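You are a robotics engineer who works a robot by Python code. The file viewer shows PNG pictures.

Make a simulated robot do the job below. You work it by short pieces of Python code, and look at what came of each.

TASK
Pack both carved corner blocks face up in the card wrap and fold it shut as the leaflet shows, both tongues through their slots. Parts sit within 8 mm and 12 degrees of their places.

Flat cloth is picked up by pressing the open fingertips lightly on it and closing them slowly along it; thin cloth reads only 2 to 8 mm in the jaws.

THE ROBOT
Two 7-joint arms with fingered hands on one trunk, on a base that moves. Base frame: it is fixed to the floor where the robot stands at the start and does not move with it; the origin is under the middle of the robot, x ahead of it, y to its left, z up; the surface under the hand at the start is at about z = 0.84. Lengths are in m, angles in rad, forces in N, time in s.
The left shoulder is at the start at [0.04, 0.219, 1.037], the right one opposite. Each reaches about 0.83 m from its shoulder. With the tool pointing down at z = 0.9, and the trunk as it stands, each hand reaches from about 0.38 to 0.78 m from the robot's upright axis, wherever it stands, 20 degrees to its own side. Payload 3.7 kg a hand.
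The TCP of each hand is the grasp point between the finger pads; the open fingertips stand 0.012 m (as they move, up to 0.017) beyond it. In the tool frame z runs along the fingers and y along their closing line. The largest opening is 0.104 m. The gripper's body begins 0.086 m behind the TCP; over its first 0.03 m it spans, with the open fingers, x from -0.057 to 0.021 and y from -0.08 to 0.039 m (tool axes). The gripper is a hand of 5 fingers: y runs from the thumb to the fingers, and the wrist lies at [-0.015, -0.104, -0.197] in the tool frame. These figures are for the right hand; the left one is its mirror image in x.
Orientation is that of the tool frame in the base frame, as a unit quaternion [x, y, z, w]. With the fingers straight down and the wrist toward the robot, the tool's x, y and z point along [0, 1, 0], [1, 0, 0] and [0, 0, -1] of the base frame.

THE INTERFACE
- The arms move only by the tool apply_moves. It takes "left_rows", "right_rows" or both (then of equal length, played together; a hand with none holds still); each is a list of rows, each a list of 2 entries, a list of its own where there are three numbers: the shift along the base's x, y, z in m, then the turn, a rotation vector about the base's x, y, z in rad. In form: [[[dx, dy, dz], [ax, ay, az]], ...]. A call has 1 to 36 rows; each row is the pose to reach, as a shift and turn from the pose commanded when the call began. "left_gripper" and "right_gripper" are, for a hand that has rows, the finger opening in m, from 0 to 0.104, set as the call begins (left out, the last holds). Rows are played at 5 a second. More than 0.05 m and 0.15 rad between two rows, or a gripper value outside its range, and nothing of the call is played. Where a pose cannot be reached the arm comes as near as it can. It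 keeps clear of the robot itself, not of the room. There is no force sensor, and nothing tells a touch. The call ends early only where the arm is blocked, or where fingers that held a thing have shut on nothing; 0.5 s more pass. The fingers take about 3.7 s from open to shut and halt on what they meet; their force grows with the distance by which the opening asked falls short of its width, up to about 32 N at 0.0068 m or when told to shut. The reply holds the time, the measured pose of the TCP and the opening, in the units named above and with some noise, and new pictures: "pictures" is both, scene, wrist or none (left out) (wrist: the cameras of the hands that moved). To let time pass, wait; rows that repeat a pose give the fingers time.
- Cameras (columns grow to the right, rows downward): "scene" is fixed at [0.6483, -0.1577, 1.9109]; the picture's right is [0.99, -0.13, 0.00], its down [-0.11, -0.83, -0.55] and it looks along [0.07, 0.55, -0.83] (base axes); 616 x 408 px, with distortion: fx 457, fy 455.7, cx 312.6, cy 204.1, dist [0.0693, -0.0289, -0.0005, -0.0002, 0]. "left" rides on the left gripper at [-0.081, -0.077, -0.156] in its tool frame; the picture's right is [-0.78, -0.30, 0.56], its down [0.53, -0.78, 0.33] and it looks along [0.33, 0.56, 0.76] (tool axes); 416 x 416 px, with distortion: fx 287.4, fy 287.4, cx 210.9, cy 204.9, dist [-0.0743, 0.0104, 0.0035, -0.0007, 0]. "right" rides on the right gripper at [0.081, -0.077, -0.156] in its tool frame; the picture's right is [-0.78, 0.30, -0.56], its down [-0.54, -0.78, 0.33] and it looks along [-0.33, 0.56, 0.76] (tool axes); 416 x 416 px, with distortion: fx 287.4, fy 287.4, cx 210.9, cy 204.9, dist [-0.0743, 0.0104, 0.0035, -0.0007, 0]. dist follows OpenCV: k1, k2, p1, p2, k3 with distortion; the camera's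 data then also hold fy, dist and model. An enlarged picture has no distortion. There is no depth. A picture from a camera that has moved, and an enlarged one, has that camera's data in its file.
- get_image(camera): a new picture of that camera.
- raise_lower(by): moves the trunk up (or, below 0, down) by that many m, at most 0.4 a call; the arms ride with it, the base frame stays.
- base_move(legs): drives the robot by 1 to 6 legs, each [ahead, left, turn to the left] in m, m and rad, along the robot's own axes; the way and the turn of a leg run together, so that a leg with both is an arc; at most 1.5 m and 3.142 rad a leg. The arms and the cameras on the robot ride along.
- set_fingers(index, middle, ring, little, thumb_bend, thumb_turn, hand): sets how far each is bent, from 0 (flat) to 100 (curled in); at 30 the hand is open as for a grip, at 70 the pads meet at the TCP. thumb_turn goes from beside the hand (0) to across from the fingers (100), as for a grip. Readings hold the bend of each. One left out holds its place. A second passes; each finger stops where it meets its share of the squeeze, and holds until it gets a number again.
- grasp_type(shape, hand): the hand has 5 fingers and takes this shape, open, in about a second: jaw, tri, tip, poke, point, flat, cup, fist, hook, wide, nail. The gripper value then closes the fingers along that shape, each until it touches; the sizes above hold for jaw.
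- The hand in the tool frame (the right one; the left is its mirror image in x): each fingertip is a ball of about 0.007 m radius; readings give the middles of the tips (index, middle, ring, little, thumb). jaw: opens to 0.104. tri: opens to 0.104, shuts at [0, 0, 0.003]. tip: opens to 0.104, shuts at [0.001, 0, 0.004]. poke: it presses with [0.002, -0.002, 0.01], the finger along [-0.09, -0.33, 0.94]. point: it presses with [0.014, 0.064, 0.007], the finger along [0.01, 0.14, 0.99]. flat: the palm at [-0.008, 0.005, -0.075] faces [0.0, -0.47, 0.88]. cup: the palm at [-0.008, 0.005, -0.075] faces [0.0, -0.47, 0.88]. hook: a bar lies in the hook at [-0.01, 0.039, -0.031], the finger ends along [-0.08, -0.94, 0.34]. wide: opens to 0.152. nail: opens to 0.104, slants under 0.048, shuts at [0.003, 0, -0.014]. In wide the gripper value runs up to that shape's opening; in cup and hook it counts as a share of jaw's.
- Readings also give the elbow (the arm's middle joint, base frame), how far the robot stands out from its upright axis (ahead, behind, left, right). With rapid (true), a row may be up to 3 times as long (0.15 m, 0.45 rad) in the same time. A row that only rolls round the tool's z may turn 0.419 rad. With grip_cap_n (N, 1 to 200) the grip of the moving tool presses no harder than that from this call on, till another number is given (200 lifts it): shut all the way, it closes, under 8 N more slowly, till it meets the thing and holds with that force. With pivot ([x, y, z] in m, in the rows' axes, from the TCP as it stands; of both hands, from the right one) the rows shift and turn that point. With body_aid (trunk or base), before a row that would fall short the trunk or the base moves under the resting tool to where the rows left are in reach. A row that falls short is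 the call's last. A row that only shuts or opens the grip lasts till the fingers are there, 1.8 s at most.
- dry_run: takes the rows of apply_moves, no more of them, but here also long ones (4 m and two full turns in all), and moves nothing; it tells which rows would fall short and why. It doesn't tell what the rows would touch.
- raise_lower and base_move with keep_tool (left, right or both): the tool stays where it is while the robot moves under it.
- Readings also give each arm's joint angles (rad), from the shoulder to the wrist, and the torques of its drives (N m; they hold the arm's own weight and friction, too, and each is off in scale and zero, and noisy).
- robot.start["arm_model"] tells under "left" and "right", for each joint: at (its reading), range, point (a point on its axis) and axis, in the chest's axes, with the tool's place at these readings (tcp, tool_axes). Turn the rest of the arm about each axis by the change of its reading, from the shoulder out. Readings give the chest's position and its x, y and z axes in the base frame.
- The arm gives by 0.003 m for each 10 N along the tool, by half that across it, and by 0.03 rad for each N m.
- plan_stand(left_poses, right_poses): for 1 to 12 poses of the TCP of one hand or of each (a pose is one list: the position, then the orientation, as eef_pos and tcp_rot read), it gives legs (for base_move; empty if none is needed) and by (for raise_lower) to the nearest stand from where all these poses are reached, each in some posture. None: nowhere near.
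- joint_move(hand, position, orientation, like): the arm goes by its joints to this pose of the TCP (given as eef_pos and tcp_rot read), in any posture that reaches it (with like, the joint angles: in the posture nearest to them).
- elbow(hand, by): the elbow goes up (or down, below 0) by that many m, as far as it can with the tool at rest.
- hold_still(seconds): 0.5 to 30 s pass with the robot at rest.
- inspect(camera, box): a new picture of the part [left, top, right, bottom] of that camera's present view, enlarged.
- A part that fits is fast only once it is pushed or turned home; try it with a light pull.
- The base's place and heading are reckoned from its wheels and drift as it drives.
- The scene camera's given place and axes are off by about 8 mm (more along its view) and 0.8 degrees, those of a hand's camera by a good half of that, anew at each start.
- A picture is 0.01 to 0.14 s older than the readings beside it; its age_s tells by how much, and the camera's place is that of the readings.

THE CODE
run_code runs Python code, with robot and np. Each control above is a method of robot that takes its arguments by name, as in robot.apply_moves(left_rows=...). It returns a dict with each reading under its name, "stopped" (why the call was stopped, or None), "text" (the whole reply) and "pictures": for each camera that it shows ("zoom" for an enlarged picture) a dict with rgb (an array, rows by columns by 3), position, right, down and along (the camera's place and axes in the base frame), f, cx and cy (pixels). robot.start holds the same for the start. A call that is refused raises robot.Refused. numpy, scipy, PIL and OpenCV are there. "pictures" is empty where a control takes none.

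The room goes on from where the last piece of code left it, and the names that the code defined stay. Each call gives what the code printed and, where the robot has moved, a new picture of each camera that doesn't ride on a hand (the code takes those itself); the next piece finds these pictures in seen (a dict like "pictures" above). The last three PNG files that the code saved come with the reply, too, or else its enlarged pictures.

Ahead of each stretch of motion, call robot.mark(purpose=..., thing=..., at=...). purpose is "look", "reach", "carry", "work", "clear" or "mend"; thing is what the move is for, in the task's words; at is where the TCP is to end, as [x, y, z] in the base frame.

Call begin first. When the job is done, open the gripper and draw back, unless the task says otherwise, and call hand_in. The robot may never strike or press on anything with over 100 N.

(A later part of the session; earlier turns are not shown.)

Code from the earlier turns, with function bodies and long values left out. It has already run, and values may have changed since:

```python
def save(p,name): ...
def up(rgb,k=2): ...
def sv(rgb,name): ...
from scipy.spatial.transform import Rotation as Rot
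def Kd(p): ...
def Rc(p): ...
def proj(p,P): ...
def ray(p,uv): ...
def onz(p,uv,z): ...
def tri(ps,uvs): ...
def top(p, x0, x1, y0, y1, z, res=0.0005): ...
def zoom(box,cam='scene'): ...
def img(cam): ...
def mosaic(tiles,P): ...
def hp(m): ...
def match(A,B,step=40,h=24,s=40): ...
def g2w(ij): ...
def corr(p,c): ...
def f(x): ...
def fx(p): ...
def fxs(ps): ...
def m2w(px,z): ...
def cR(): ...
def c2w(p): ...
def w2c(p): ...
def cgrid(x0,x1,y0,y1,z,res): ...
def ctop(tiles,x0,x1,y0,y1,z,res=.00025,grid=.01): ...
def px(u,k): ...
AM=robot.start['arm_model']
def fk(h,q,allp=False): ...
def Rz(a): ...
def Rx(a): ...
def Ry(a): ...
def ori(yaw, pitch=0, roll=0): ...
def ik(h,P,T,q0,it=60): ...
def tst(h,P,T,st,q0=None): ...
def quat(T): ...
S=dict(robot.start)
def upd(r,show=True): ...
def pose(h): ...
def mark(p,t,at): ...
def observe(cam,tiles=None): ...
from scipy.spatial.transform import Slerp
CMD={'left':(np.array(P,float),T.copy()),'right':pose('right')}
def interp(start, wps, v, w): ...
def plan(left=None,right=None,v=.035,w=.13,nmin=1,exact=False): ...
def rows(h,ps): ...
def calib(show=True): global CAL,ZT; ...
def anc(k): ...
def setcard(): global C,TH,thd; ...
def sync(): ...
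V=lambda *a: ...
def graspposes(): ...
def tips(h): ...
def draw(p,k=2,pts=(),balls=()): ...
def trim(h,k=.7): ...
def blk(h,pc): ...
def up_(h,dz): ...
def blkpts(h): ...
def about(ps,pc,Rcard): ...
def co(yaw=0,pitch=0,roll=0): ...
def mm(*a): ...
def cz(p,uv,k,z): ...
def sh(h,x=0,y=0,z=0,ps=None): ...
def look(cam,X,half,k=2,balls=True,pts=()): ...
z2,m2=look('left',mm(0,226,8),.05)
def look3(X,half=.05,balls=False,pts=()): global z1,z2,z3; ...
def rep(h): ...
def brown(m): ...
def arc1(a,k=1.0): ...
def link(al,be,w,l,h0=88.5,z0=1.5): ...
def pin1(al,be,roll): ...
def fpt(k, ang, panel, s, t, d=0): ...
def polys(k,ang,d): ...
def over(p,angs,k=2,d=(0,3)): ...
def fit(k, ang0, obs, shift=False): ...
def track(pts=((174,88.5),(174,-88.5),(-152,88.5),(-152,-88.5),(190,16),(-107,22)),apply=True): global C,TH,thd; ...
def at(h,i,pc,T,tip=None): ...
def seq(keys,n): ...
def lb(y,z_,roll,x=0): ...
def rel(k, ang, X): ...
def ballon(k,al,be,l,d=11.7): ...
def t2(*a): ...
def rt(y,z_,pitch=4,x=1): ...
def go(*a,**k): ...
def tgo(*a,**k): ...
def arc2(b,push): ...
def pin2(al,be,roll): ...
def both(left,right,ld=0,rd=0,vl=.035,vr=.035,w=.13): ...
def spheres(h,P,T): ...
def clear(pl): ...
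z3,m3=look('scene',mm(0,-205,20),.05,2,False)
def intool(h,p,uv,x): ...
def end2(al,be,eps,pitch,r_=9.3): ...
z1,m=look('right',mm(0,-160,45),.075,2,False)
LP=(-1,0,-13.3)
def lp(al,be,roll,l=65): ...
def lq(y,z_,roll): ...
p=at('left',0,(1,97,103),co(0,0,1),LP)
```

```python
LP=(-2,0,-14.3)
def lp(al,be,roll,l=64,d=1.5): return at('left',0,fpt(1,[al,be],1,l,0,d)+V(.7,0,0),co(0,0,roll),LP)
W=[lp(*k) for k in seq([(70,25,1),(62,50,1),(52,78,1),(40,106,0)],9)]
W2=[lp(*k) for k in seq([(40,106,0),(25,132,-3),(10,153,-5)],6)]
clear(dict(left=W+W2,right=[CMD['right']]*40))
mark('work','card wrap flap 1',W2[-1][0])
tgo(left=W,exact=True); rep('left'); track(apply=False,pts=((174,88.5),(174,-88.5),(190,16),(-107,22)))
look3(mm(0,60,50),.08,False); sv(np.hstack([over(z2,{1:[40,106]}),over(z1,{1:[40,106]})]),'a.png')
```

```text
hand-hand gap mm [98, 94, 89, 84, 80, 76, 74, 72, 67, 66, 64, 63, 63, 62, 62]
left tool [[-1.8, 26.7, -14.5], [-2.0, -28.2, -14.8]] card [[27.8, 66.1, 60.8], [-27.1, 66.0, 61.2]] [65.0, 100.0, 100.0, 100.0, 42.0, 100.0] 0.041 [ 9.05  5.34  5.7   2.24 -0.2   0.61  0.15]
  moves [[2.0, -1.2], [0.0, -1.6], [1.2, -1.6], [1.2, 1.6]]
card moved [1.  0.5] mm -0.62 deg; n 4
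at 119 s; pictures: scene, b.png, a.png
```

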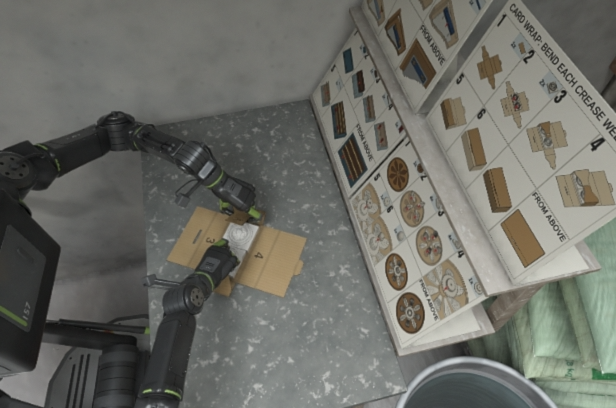

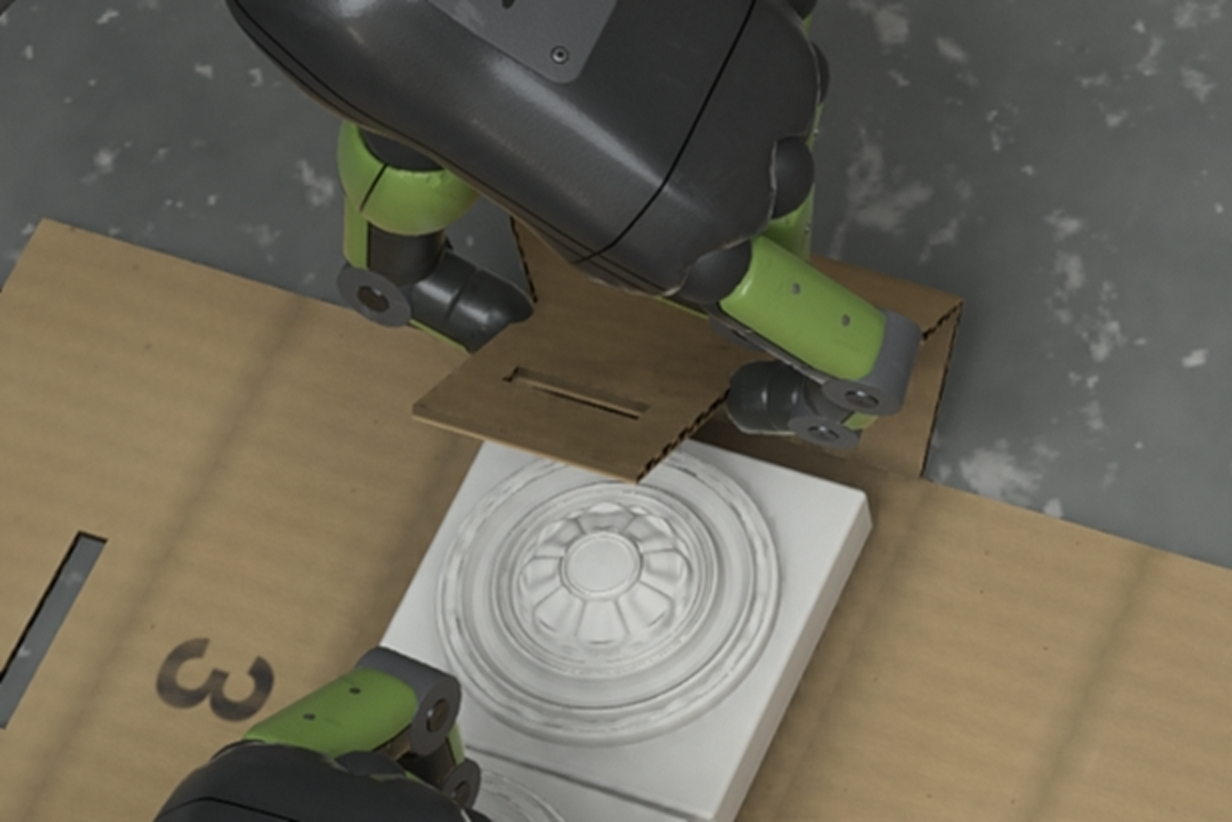

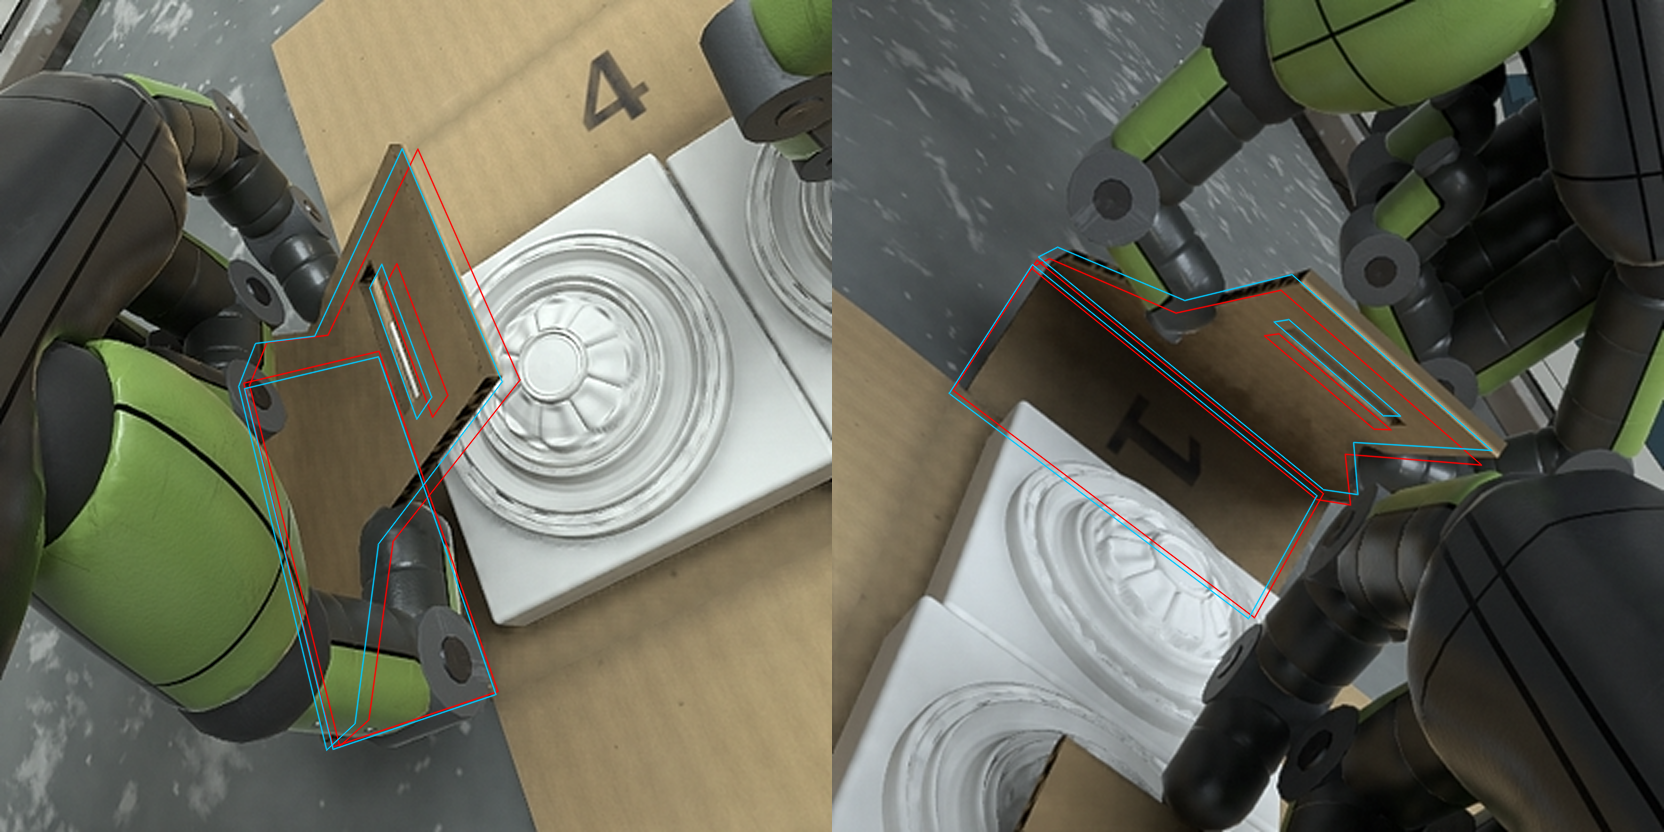

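```python
W2=[lp(*k,63.3,.5) for k in seq([(40,106,0),(26,131,-2),(12,151,-3)],6)]
tgo(left=W2,exact=True); rep('left'); track(pts=((174,88.5),(174,-88.5),(190,16),(-107,22)))
look3(mm(0,60,25),.08,False); sv(np.hstack([over(z2,{1:[12,151]}),over(z1,{1:[12,151]})]),'a.png')
```

```text
left tool [[-1.8, 26.7, -14.5], [-2.0, -28.2, -14.8]] card [[28.1, 65.1, 27.6], [-26.8, 65.0, 27.7]] [66.0, 100.0, 100.0, 100.0, 42.0, 100.0] 0.0412 [ 8.8   5.05  5.39  0.82 -0.5   0.46  0.04]
  moves [[2.0, -1.2], [0.0, -1.6], [1.2, -1.6], [1.2, 1.6]]
card moved [1.  0.5] mm -0.62 deg; n 4
at 121 s; pictures: scene, b.png, a.png
```

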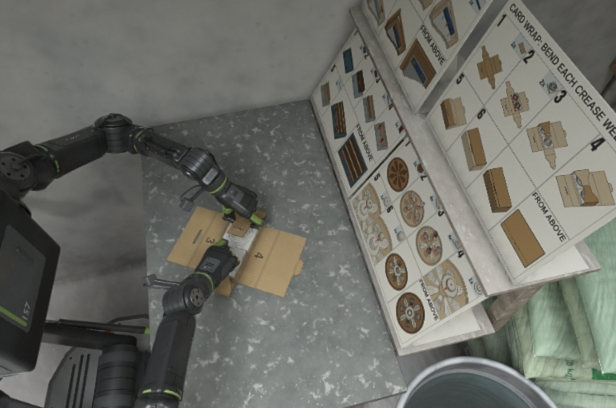

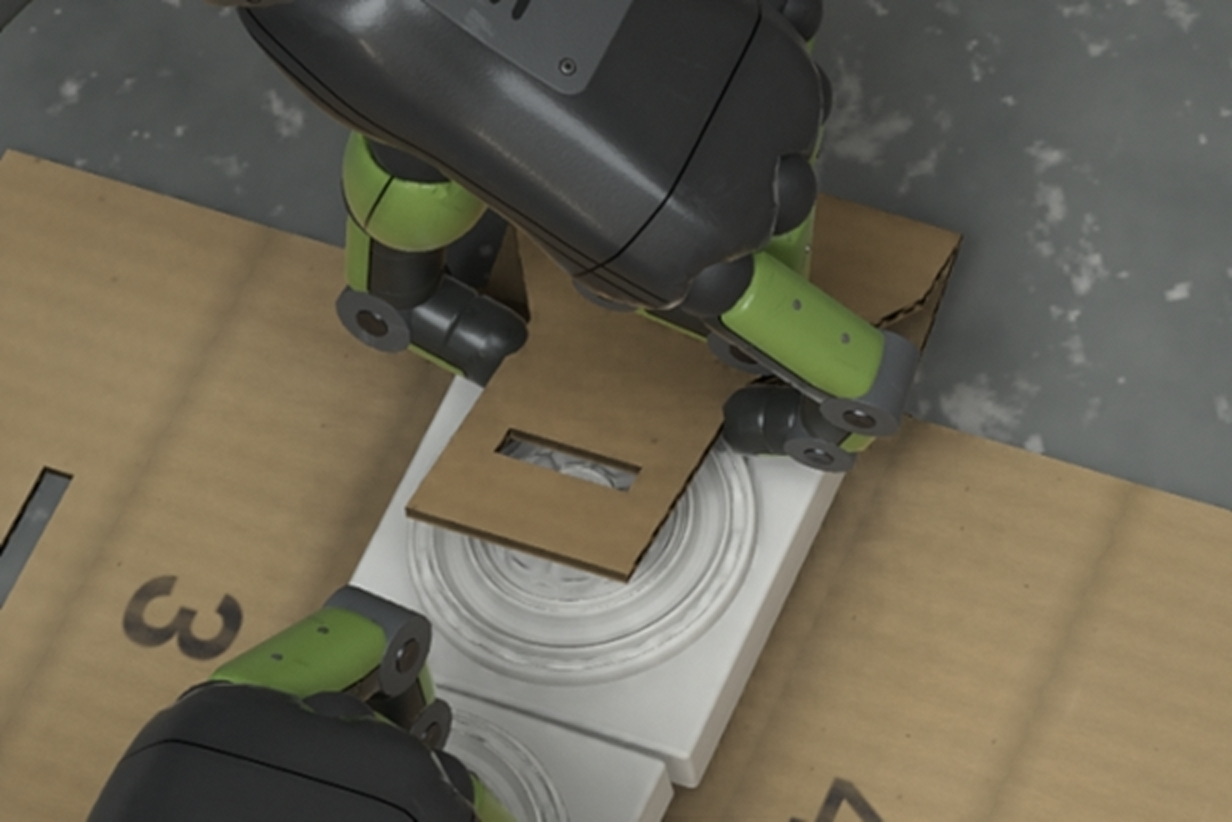

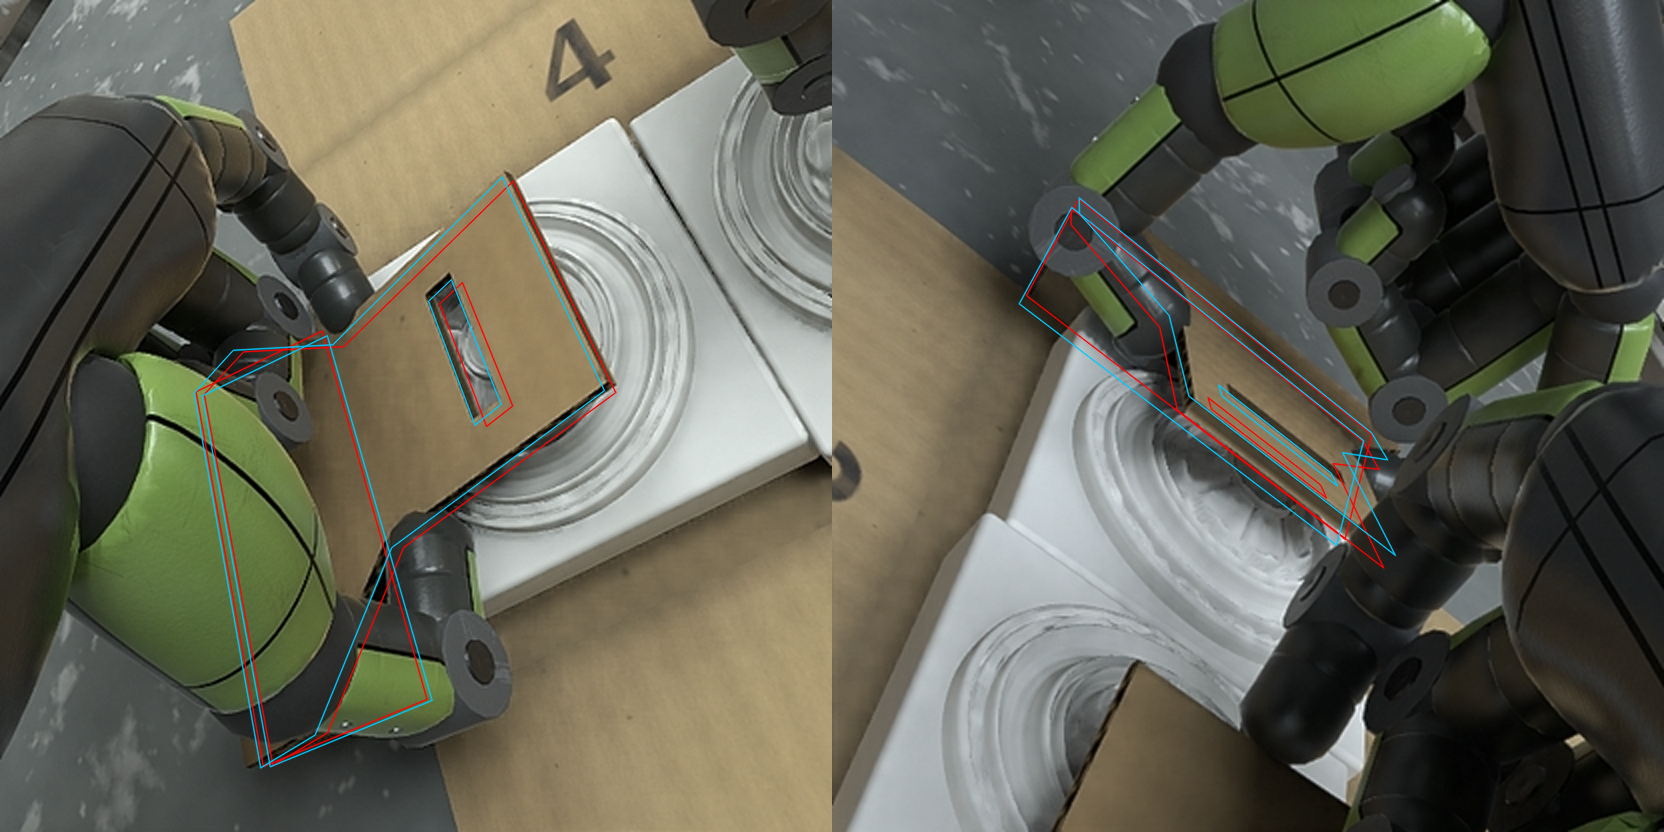

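```python
rep('left'); rep('right')
look3(mm(0,0,30),0.13)
```

```text
left tool [[-1.8, 26.7, -14.5], [-2.0, -28.2, -14.8]] card [[26.4, 65.0, 27.6], [-28.5, 64.2, 27.7]] [66.0, 100.0, 100.0, 100.0, 42.0, 100.0] 0.0412 [ 8.8   5.05  5.39  0.82 -0.5   0.46  0.04]
right tool [[1.1, 30.9, -14.0], [1.1, -31.4, -14.9]] card [[-0.8, -42.6, 48.2], [-0.0, -102.4, 30.8]] [61.0, 93.0, 95.0, 96.0, 39.0, 100.0] 0.0462 [12.94 -0.54  5.94  0.89 -0.11 -0.76  0.09]
at 121 s; pictures: a.png, b.png
```

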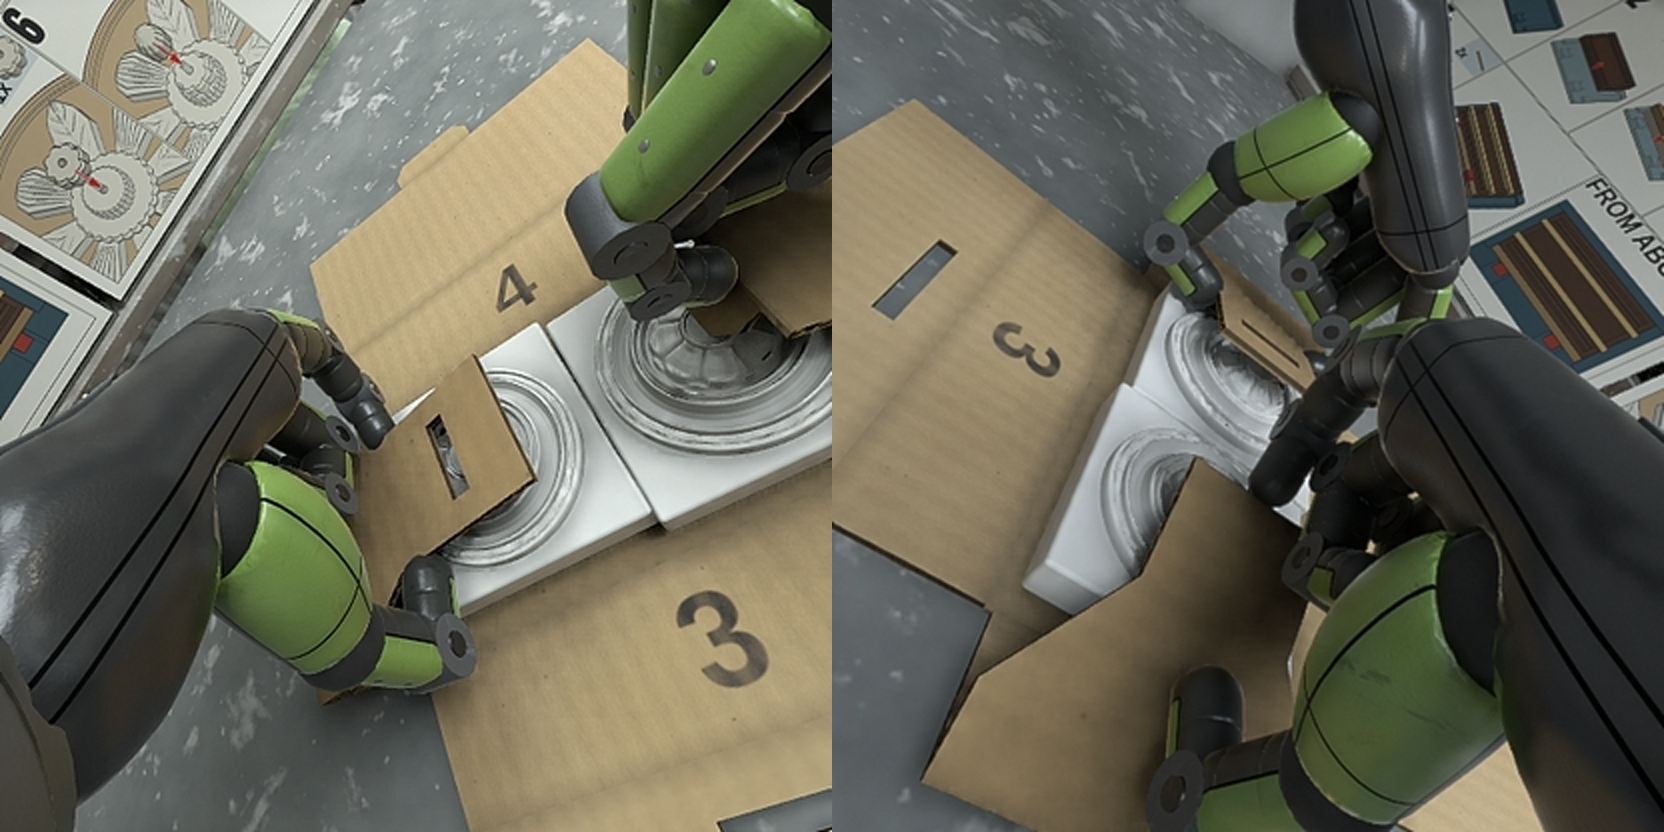

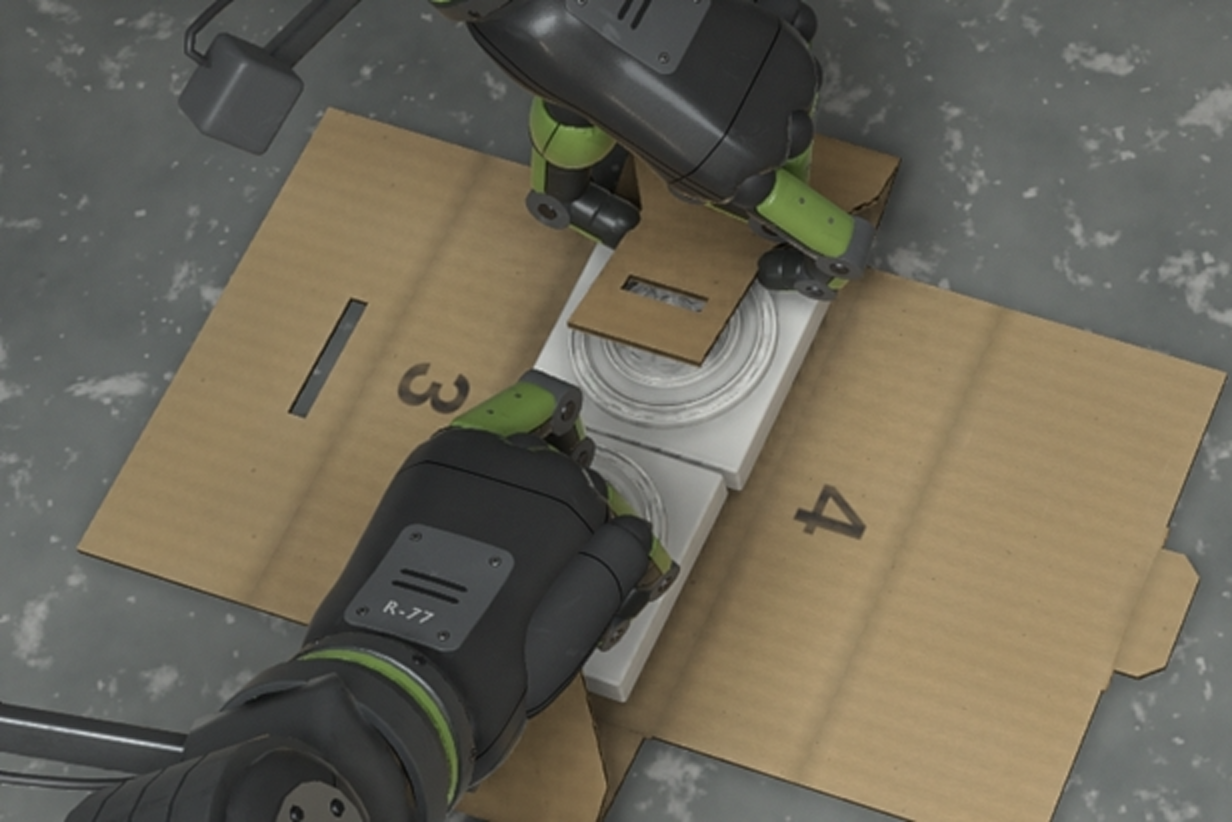

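```python
fit(2,[3,150],[(z1,(90,778),1,0,-45.3,3),(z1,(148,675),1,20.3,-45.3,3),(z1,(310,572),1,54.5,-23.2,3),(z1,(364,458),1,89,-23.2,3),(z2,(793,330),1,89,-23.2,3)])
fit(1,[12,151],[(z3,(568,323),1,110.8,-23.2,3),(z3,(701,360),1,110.8,23.2,3),(z3,(901,158),1,0,45.3,3),(z2,(533,479),1,110.8,-23.2,3),(z2,(472,355),1,110.8,23.2,3)])
za,ma=look('left',mm(0,-45,30),.04,2,False); zb,mb=look('right',mm(0,30,30),.05,2,False); sv(np.hstack([ma,mb]),'a.png')
import os; print(sorted(os.listdir('.'))); print(os.getcwd())
```

```text
flap 2 angles [  8.1 147.9] shift [ 0.4 -0.1] res mm [ 0.3 -0.1  0.1 -0.3 -0.3  0.8  0.2 -0.6  0.4  0.4]
flap 1 angles [ 16.9 147.6] shift [0.3 0.6] res mm [-0.4 -0.8 -0.1  0.5  0.3  0.5  0.2  0.3  0.2 -0.3]
['.link', '.mark', '.new', '.shown', 'a.png', 'b.png', 'c.png', 'now.json', 'pics', 'printed.txt']
/workdir/runs/start0
at 121 s; pictures: a.png
```

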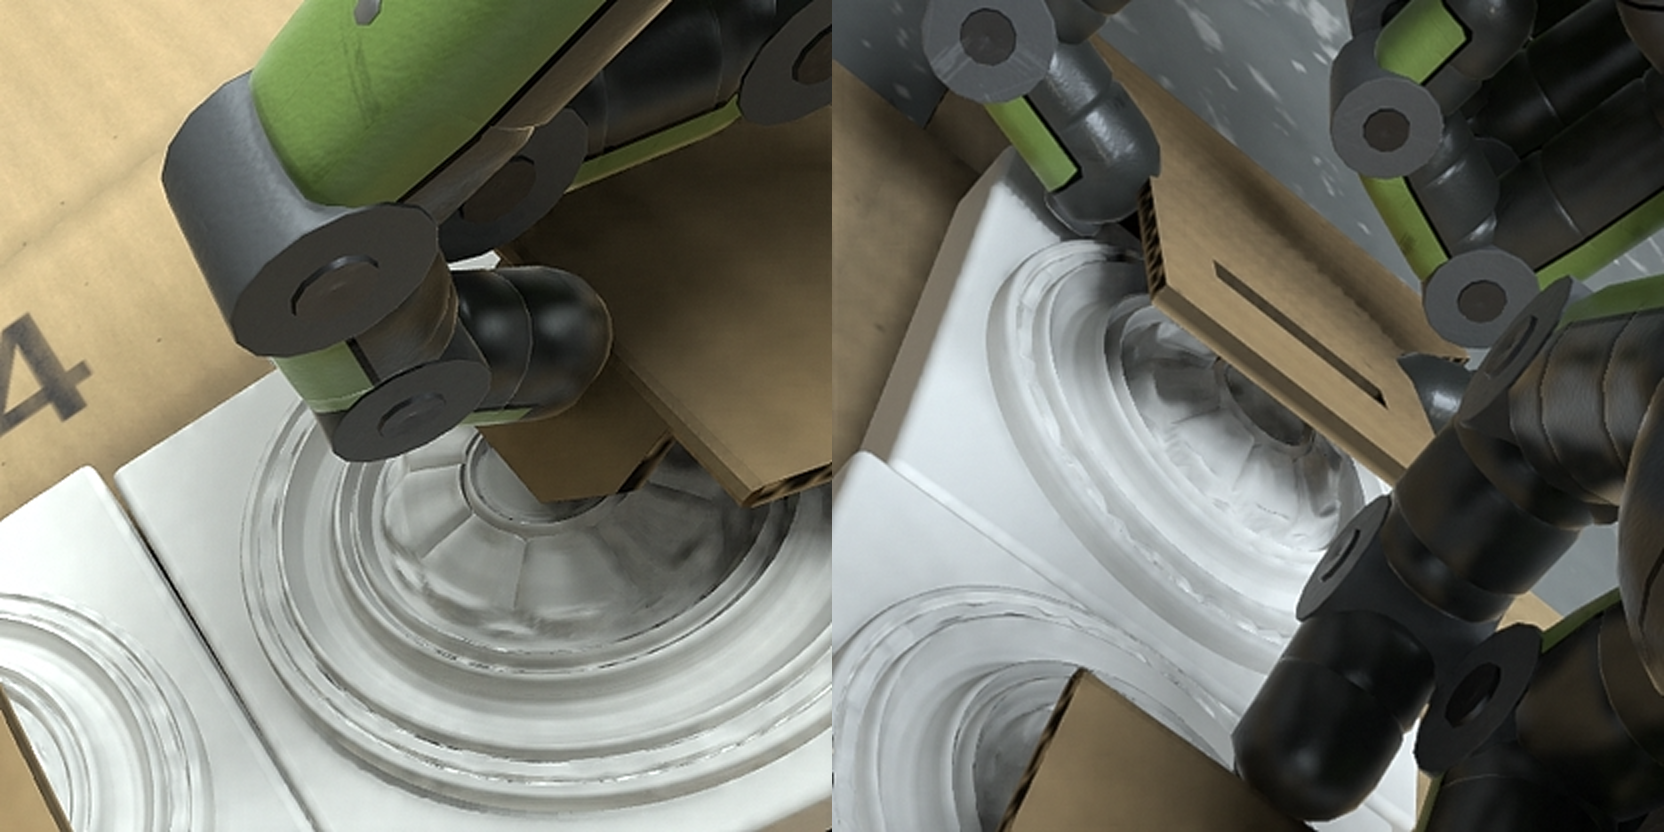

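```python
TI={'right':(1.1,31,-14),'left':(-1.1,31,-14)}; TT={'right':(1.1,-31.4,-14.7),'left':(-1.1,-31.4,-14.7)}
def chain(h,ps,st,n=8):
    q=np.array(S[h+'_joint angles']); P0,T0=CMD[h]; out=[]
    for P,T in ps:
        sl=Slerp([0,1],Rot.from_matrix([T0,T]))
        for t in np.linspace(0,1,n+1)[1:]:
            q,e,el=tst(h,P0+(P-P0)*t,sl(t).as_matrix(),st,q)
        rg=np.array(AM[h]['range']); mg=np.minimum(q-rg[:,0],rg[:,1]-q)
        out.append('e%.0f q4=%.2f min(q%d)%.2f el%s'%(e*1000,q[3],mg.argmin()+1,mg.min(),np.round(el,2))); P0,T0=P,T
    return out
cz=S['chest position']
for st in [(cz[0],cz[1],0,cz[2]),(cz[0],cz[1],0,cz[2]+.09),(cz[0]-.05,cz[1],0,cz[2]),(cz[0]-.03,cz[1],15,cz[2]),(cz[0]-.03,cz[1]+.05,15,cz[2]),(cz[0]-.08,cz[1]+.08,0,cz[2])]:
    print(np.round(st,3))
    print('  L3',chain('left',[at('left',4,(-162,0,9),co(0,p),TT['left']) for p in(0,15)],st))
    print('  R4',chain('right',[at('right',0,(200,0,9),co(0,p),TI['right']) for p in(0,-12)],st))
    print('  L4',chain('left',[at('left',0,(200,0,9),co(0,p),TI['left']) for p in(0,-12)],st))
    print('  R3',chain('right',[at('right',4,(-162,-10,9),co(0,p),TT['right']) for p in(0,15)],st))
sv(up(img('scene')['rgb'],2),'b.png')
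```

```text
[0.037 0.28  0.    1.139]
  L3 ['e0 q4=2.41 min(q4)0.10 el[0.13 0.79 1.04]', 'e0 q4=2.47 min(q4)0.05 el[0.1  0.81 1.08]']
  R4 ['e0 q4=0.57 min(q2)0.07 el[0.36 0.18 1.06]', 'e6 q4=0.37 min(q2)0.03 el[0.36 0.19 1.09]']
  L4 ['e0 q4=1.30 min(q2)0.77 el[0.34 0.6  0.99]', 'e0 q4=1.08 min(q2)0.66 el[0.36 0.56 1.02]']
  R3 ['e30 q4=1.44 min(q2)0.03 el[0.34 0.19 1.01]', 'e59 q4=1.50 min(q2)0.03 el[0.35 0.19 1.04]']
[0.037 0.28  0.    1.229]
  L3 ['e0 q4=2.23 min(q4)0.29 el[0.12 0.78 1.09]', 'e0 q4=2.25 min(q4)0.27 el[0.07 0.78 1.09]']
  R4 ['e12 q4=0.42 min(q2)0.03 el[0.34 0.19 1.12]', 'e20 q4=0.32 min(q2)0.03 el[0.35 0.19 1.14]']
  L4 ['e0 q4=1.13 min(q2)0.71 el[0.32 0.58 1.04]', 'e0 q4=0.91 min(q2)0.60 el[0.35 0.55 1.07]']
  R3 ['e80 q4=1.29 min(q5)0.03 el[0.27 0.19 1.02]', 'e52 q4=1.32 min(q5)0.03 el[0.31 0.19 1.06]']
[-0.013  0.28   0.     1.139]
  L3 ['e0 q4=2.24 min(q4)0.27 el[0.11 0.78 1.02]', 'e0 q4=2.32 min(q4)0.19 el[0.07 0.8  1.04]']
  R4 ['e26 q4=0.37 min(q2)0.03 el[0.31 0.19 1.08]', 'e38 q4=0.27 min(q2)0.03 el[0.31 0.19 1.09]']
  L4 ['e0 q4=0.96 min(q2)0.65 el[0.31 0.56 1.01]', 'e0 q4=0.61 min(q2)0.49 el[0.33 0.51 1.05]']
  R3 ['e29 q4=1.29 min(q2)0.03 el[0.29 0.19 1.01]', 'e45 q4=1.37 min(q5)0.03 el[0.28 0.19 1.01]']
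[ 0.007  0.28  15.     1.139]
  L3 ['e0 q4=2.11 min(q4)0.40 el[0.09 0.75 0.97]', 'e0 q4=2.20 min(q4)0.31 el[0.04 0.76 0.96]']
  R4 ['e0 q4=0.91 min(q5)0.31 el[0.4  0.15 1.05]', 'e0 q4=0.75 min(q2)0.45 el[0.4  0.16 1.06]']
  L4 ['e0 q4=0.58 min(q2)0.25 el[0.29 0.51 1.04]', 'e18 q4=0.25 min(q2)0.10 el[0.3  0.45 1.1 ]']
  R3 ['e0 q4=1.42 min(q6)0.03 el[0.36 0.24 1.05]', 'e0 q4=1.36 min(q6)0.03 el[0.34 0.28 1.1 ]']
[ 0.007  0.33  15.     1.139]
  L3 ['e0 q4=2.13 min(q4)0.38 el[0.12 0.77 0.95]', 'e0 q4=2.23 min(q4)0.28 el[0.07 0.79 0.94]']
  R4 ['e0 q4=1.11 min(q5)0.34 el[0.41 0.15 1.05]', 'e0 q4=0.97 min(q6)0.49 el[0.41 0.15 1.06]']
  L4 ['e0 q4=0.44 min(q2)0.11 el[0.29 0.52 1.05]', 'e24 q4=0.23 min(q2)0.03 el[0.3  0.49 1.1 ]']
  R3 ['e0 q4=1.64 min(q6)0.03 el[0.39 0.25 1.06]', 'e0 q4=1.60 min(q6)0.03 el[0.37 0.3  1.11]']
[-0.043  0.36   0.     1.139]
  L3 ['e0 q4=2.16 min(q4)0.36 el[0.15 0.8  0.96]', 'e0 q4=2.26 min(q4)0.25 el[0.1  0.82 0.96]']
  R4 ['e19 q4=0.21 min(q2)0.08 el[0.28 0.27 1.08]', 'e32 q4=0.26 min(q2)0.15 el[0.28 0.27 1.09]']
  L4 ['e0 q4=0.46 min(q2)0.32 el[0.3  0.54 1.05]', 'e24 q4=0.26 min(q4)0.23 el[0.3  0.48 1.1 ]']
  R3 ['e0 q4=1.43 min(q6)0.05 el[0.27 0.23 1.  ]', 'e0 q4=1.43 min(q6)0.03 el[0.28 0.25 1.05]']
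at 121 s; pictures: b.png
```

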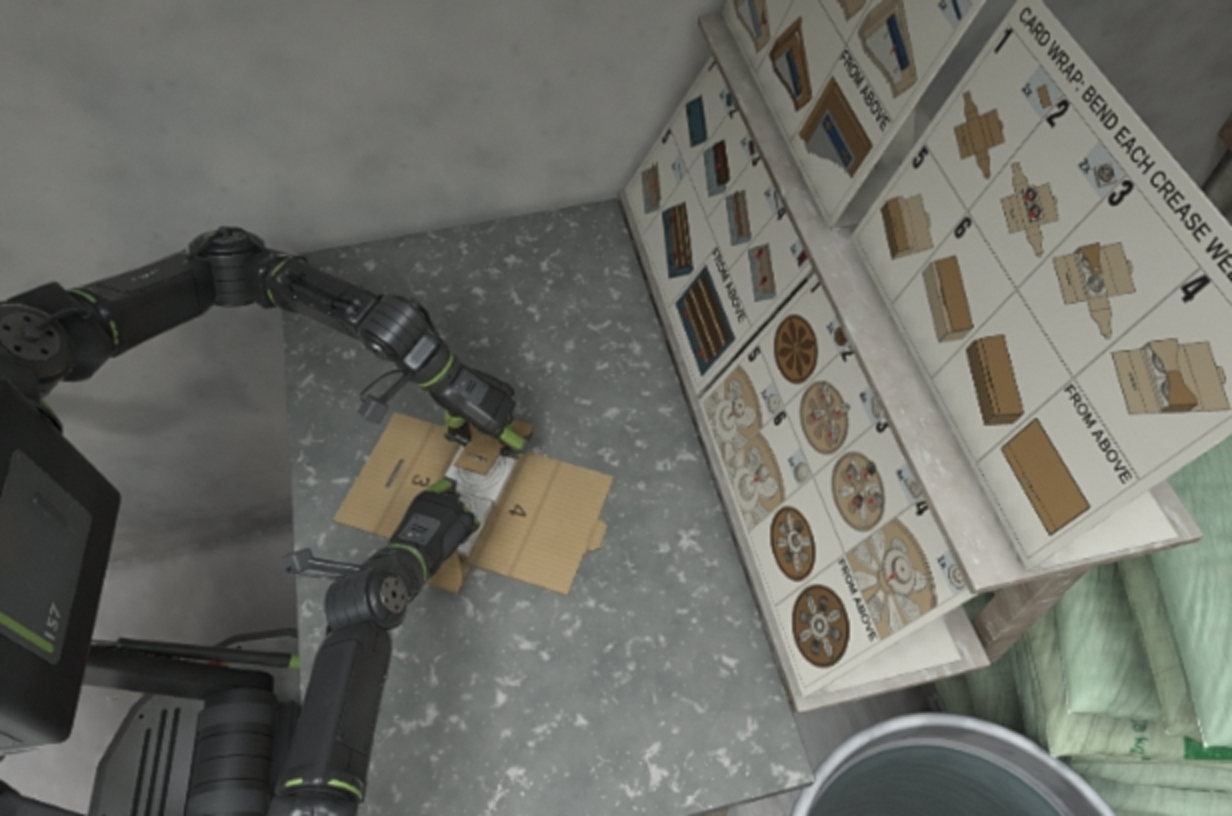

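```python
print('L cmd vs meas',np.round(w2c(CMD['left'][0])*1000,1),np.round(w2c(pose('left')[0])*1000,1),np.round(w2c(lp(12,151,-3,63.3,.5)[0])*1000,1),np.round(w2c(lp(3,156.5,-3,63.3,.5)[0])*1000,1), np.round(w2c(lp(16.9,147.6,-3,63.3,.5)[0])*1000,1))
L=[sh('left',0,2.2,-1.8)]; R=[rt(-115.4,21.6,29.5,0)]
mark('work','creases of flaps 1 and 2',R[-1][0])
tgo(left=L,right=R,v=.004,w=.06,nmin=4)
upd(robot.hold_still(seconds=6),False)
rep('left');rep('right'); look3(mm(0,0,30),0.13)
```

```text
L cmd vs meas [-1.  65.3 12.5] [-0.2 65.8 13. ] [ 0.7 65.8 12.5] [ 0.7 67.8 10.3] [ 0.7 64.6 14. ]
  err right [0.6 1.5 4.1] 0.006
left tool [[-1.7, 22.8, -13.7], [-1.5, -22.9, -15.9]] card [[23.3, 69.0, 26.4], [-22.4, 68.8, 28.4]] [70.0, 94.0, 96.0, 97.0, 50.0, 100.0] 0.0316 [ 7.88  5.22  4.69  1.18 -0.18  0.33  0.03]
right tool [[0.9, 30.0, -14.0], [1.0, -30.4, -15.0]] card [[-0.3, -58.0, 57.8], [0.2, -111.1, 28.9]] [62.0, 93.0, 95.0, 96.0, 39.0, 100.0] 0.0456 [ 7.03  4.67  0.07  0.61  0.37  1.53 -0.06]
at 128 s; pictures: scene, a.png, b.png
```

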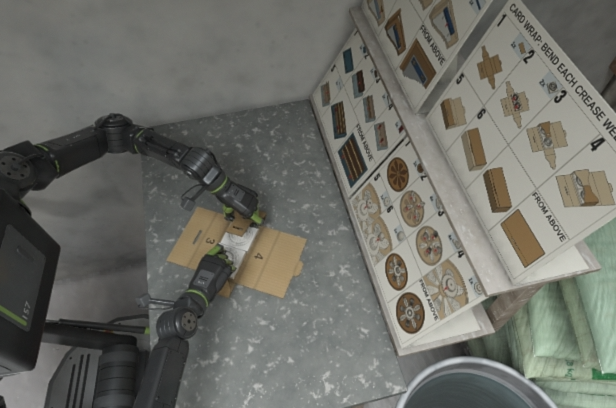

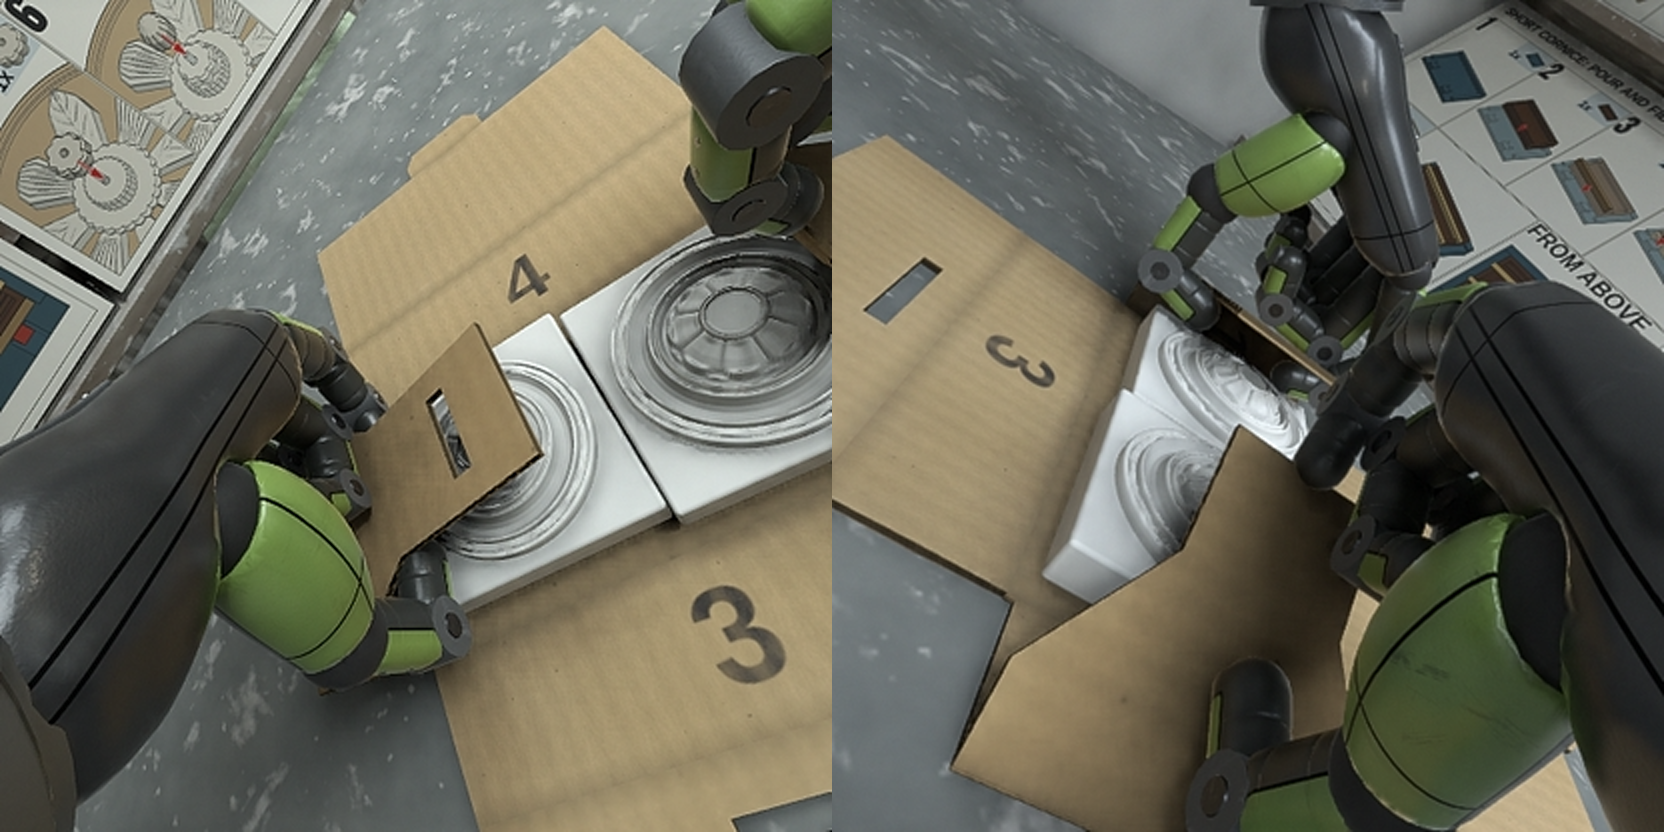

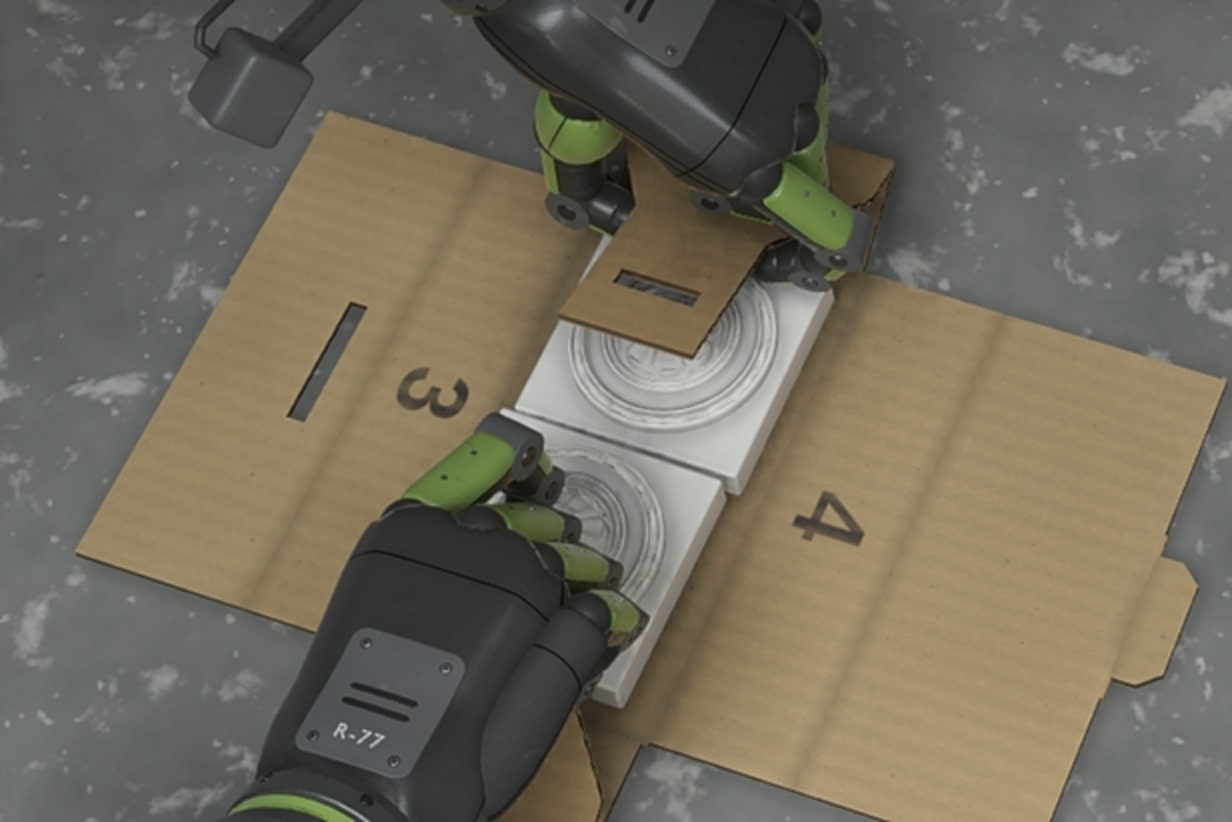

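```python
track()
fit(2,[3,150],[(z1,(120,766),1,0,-45.3,3),(z1,(178,657),1,20.3,-45.3,3),(z1,(350,548),1,54.5,-23.2,3),(z1,(408,426),1,89,-23.2,3)])
fit(1,[12,151],[(z3,(560,315),1,110.8,-23.2,3),(z3,(694,353),1,110.8,23.2,3),(z3,(895,160),1,0,45.3,3),(z2,(541,453),1,110.8,-23.2,3),(z2,(474,323),1,110.8,23.2,3)])
for h in CMD: print(h,np.round(w2c(CMD[h][0])*1000,1),np.round(w2c(pose(h)[0])*1000,1),np.round(S[h+'_joint angles'],2))
print(S['text'][:600])
```

```text
moves [[0.8, -2.8], [0.0, -2.8], [0.8, -0.8], [0.0, -1.2], [0.4, -2.8], [0.4, -1.6]]
card moved [ 0.4 -1.9] mm -0.29 deg; n 6
flap 2 angles [  0.5 144.3] shift [ 0.4 -0.1] res mm [-0.2 -0.1  0.1 -0.4 -0.1  0.7 -0.1 -0.5]
flap 1 angles [ 29.1 133.6] shift [0.4 0.4] res mm [-0.9 -0.2 -0.6  1.1  0.6  0.5 -0.8  0.7 -0.3 -0.2]
left [-1.7 69.4 10.7] [-0.2 71.6 12.6] [ 0.72  0.92 -0.76  1.88  0.99 -1.15  0.31]
right [  1.2 -78.9  24.5] [  0.9 -75.4  30.9] [ 1.14  0.56 -1.56  1.92 -2.61  0.41 -2.46]
t: 128.2
left_eef_pos: [0.5366, 0.5024, 0.8523]
left_tcp_rot: [0.844, 0.536, -0.02, 0.015]
left_width: 0.0316
left_shape: nail
left_bend: [70.0, 94.0, 96.0, 97.0, 50.0, 100.0]
left_fingertips: [[-0.0017, 0.0228, -0.0137], [0.0082, -0.0035, -0.0493], [0.025, -0.0061, -0.0565], [0.0373, -0.0086, -0.0624], [-0.0015, -0.0229, -0.0159]]
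left_joint angles: [0.724, 0.916, -0.757, 1.885, 0.993, -1.148, 0.312]
left_joint torques: [7.88, 5.22, 4.69, 1.18, -0.18, 0.33, 0.03]
left_elbow: [0.2226, 0.7438, 0.9965]
right_eef_pos: [0.4727, 0.37, 0.8706]
right_tcp_rot: [0.212, 0.944, 0.248, 0.058]
right_width:
at 128 s; pictures: 525_zoom.png, 526_zoom.png
```

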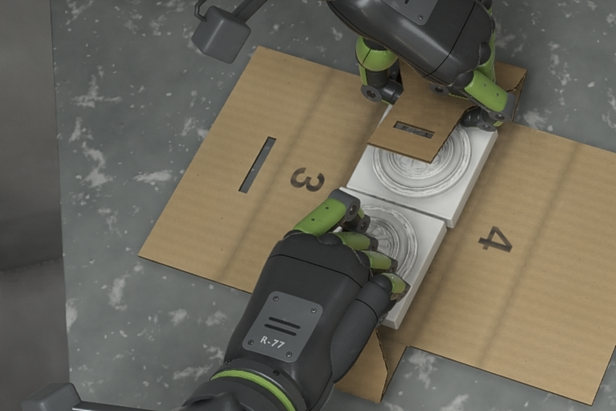

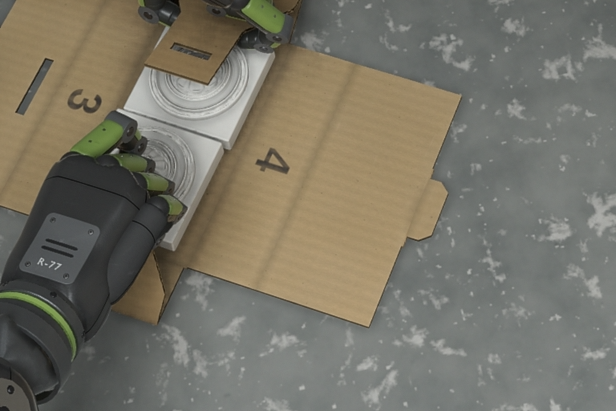

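```python
RI=(1.1,30.9,-14)
def ri(y,z_,pitch,x=0): return at('right',0,(x,y,z_),co(90,pitch),RI)
R=[ri(-58,58,22),ri(-57.5,54.5,8)]
L=[sh('left',0,-1,16)+(.008,),lq(72,92,0)+(.015,)]
pl=both(L,R,vl=.015,vr=.008); clear(pl)
mark('clear','flap 1',L[-1][0])
tgo(**pl,lg=.07)
rep('left');rep('right'); look3(mm(0,0,40),0.14)
```

```text
hand-hand gap mm [82, 79, 80, 83, 87, 89]
left tool [[-0.5, 42.6, 2.8], [-0.6, -43.3, 2.2]] card [[42.7, 74.6, 73.7], [-43.2, 74.2, 74.7]] [43.0, 93.0, 95.0, 96.0, 44.0, 100.0] 0.0704 [10.18  3.85  6.29  2.11 -0.08  0.79  0.12]
right tool [[0.9, 30.0, -14.0], [0.8, -31.4, -14.6]] card [[0.4, -58.7, 55.1], [0.5, -119.6, 47.1]] [61.0, 93.0, 95.0, 96.0, 39.0, 100.0] 0.0441 [13.49 -0.49  6.49  0.16 -0.33 -0.78  0.17]
at 130 s; pictures: scene, a.png, b.png
```

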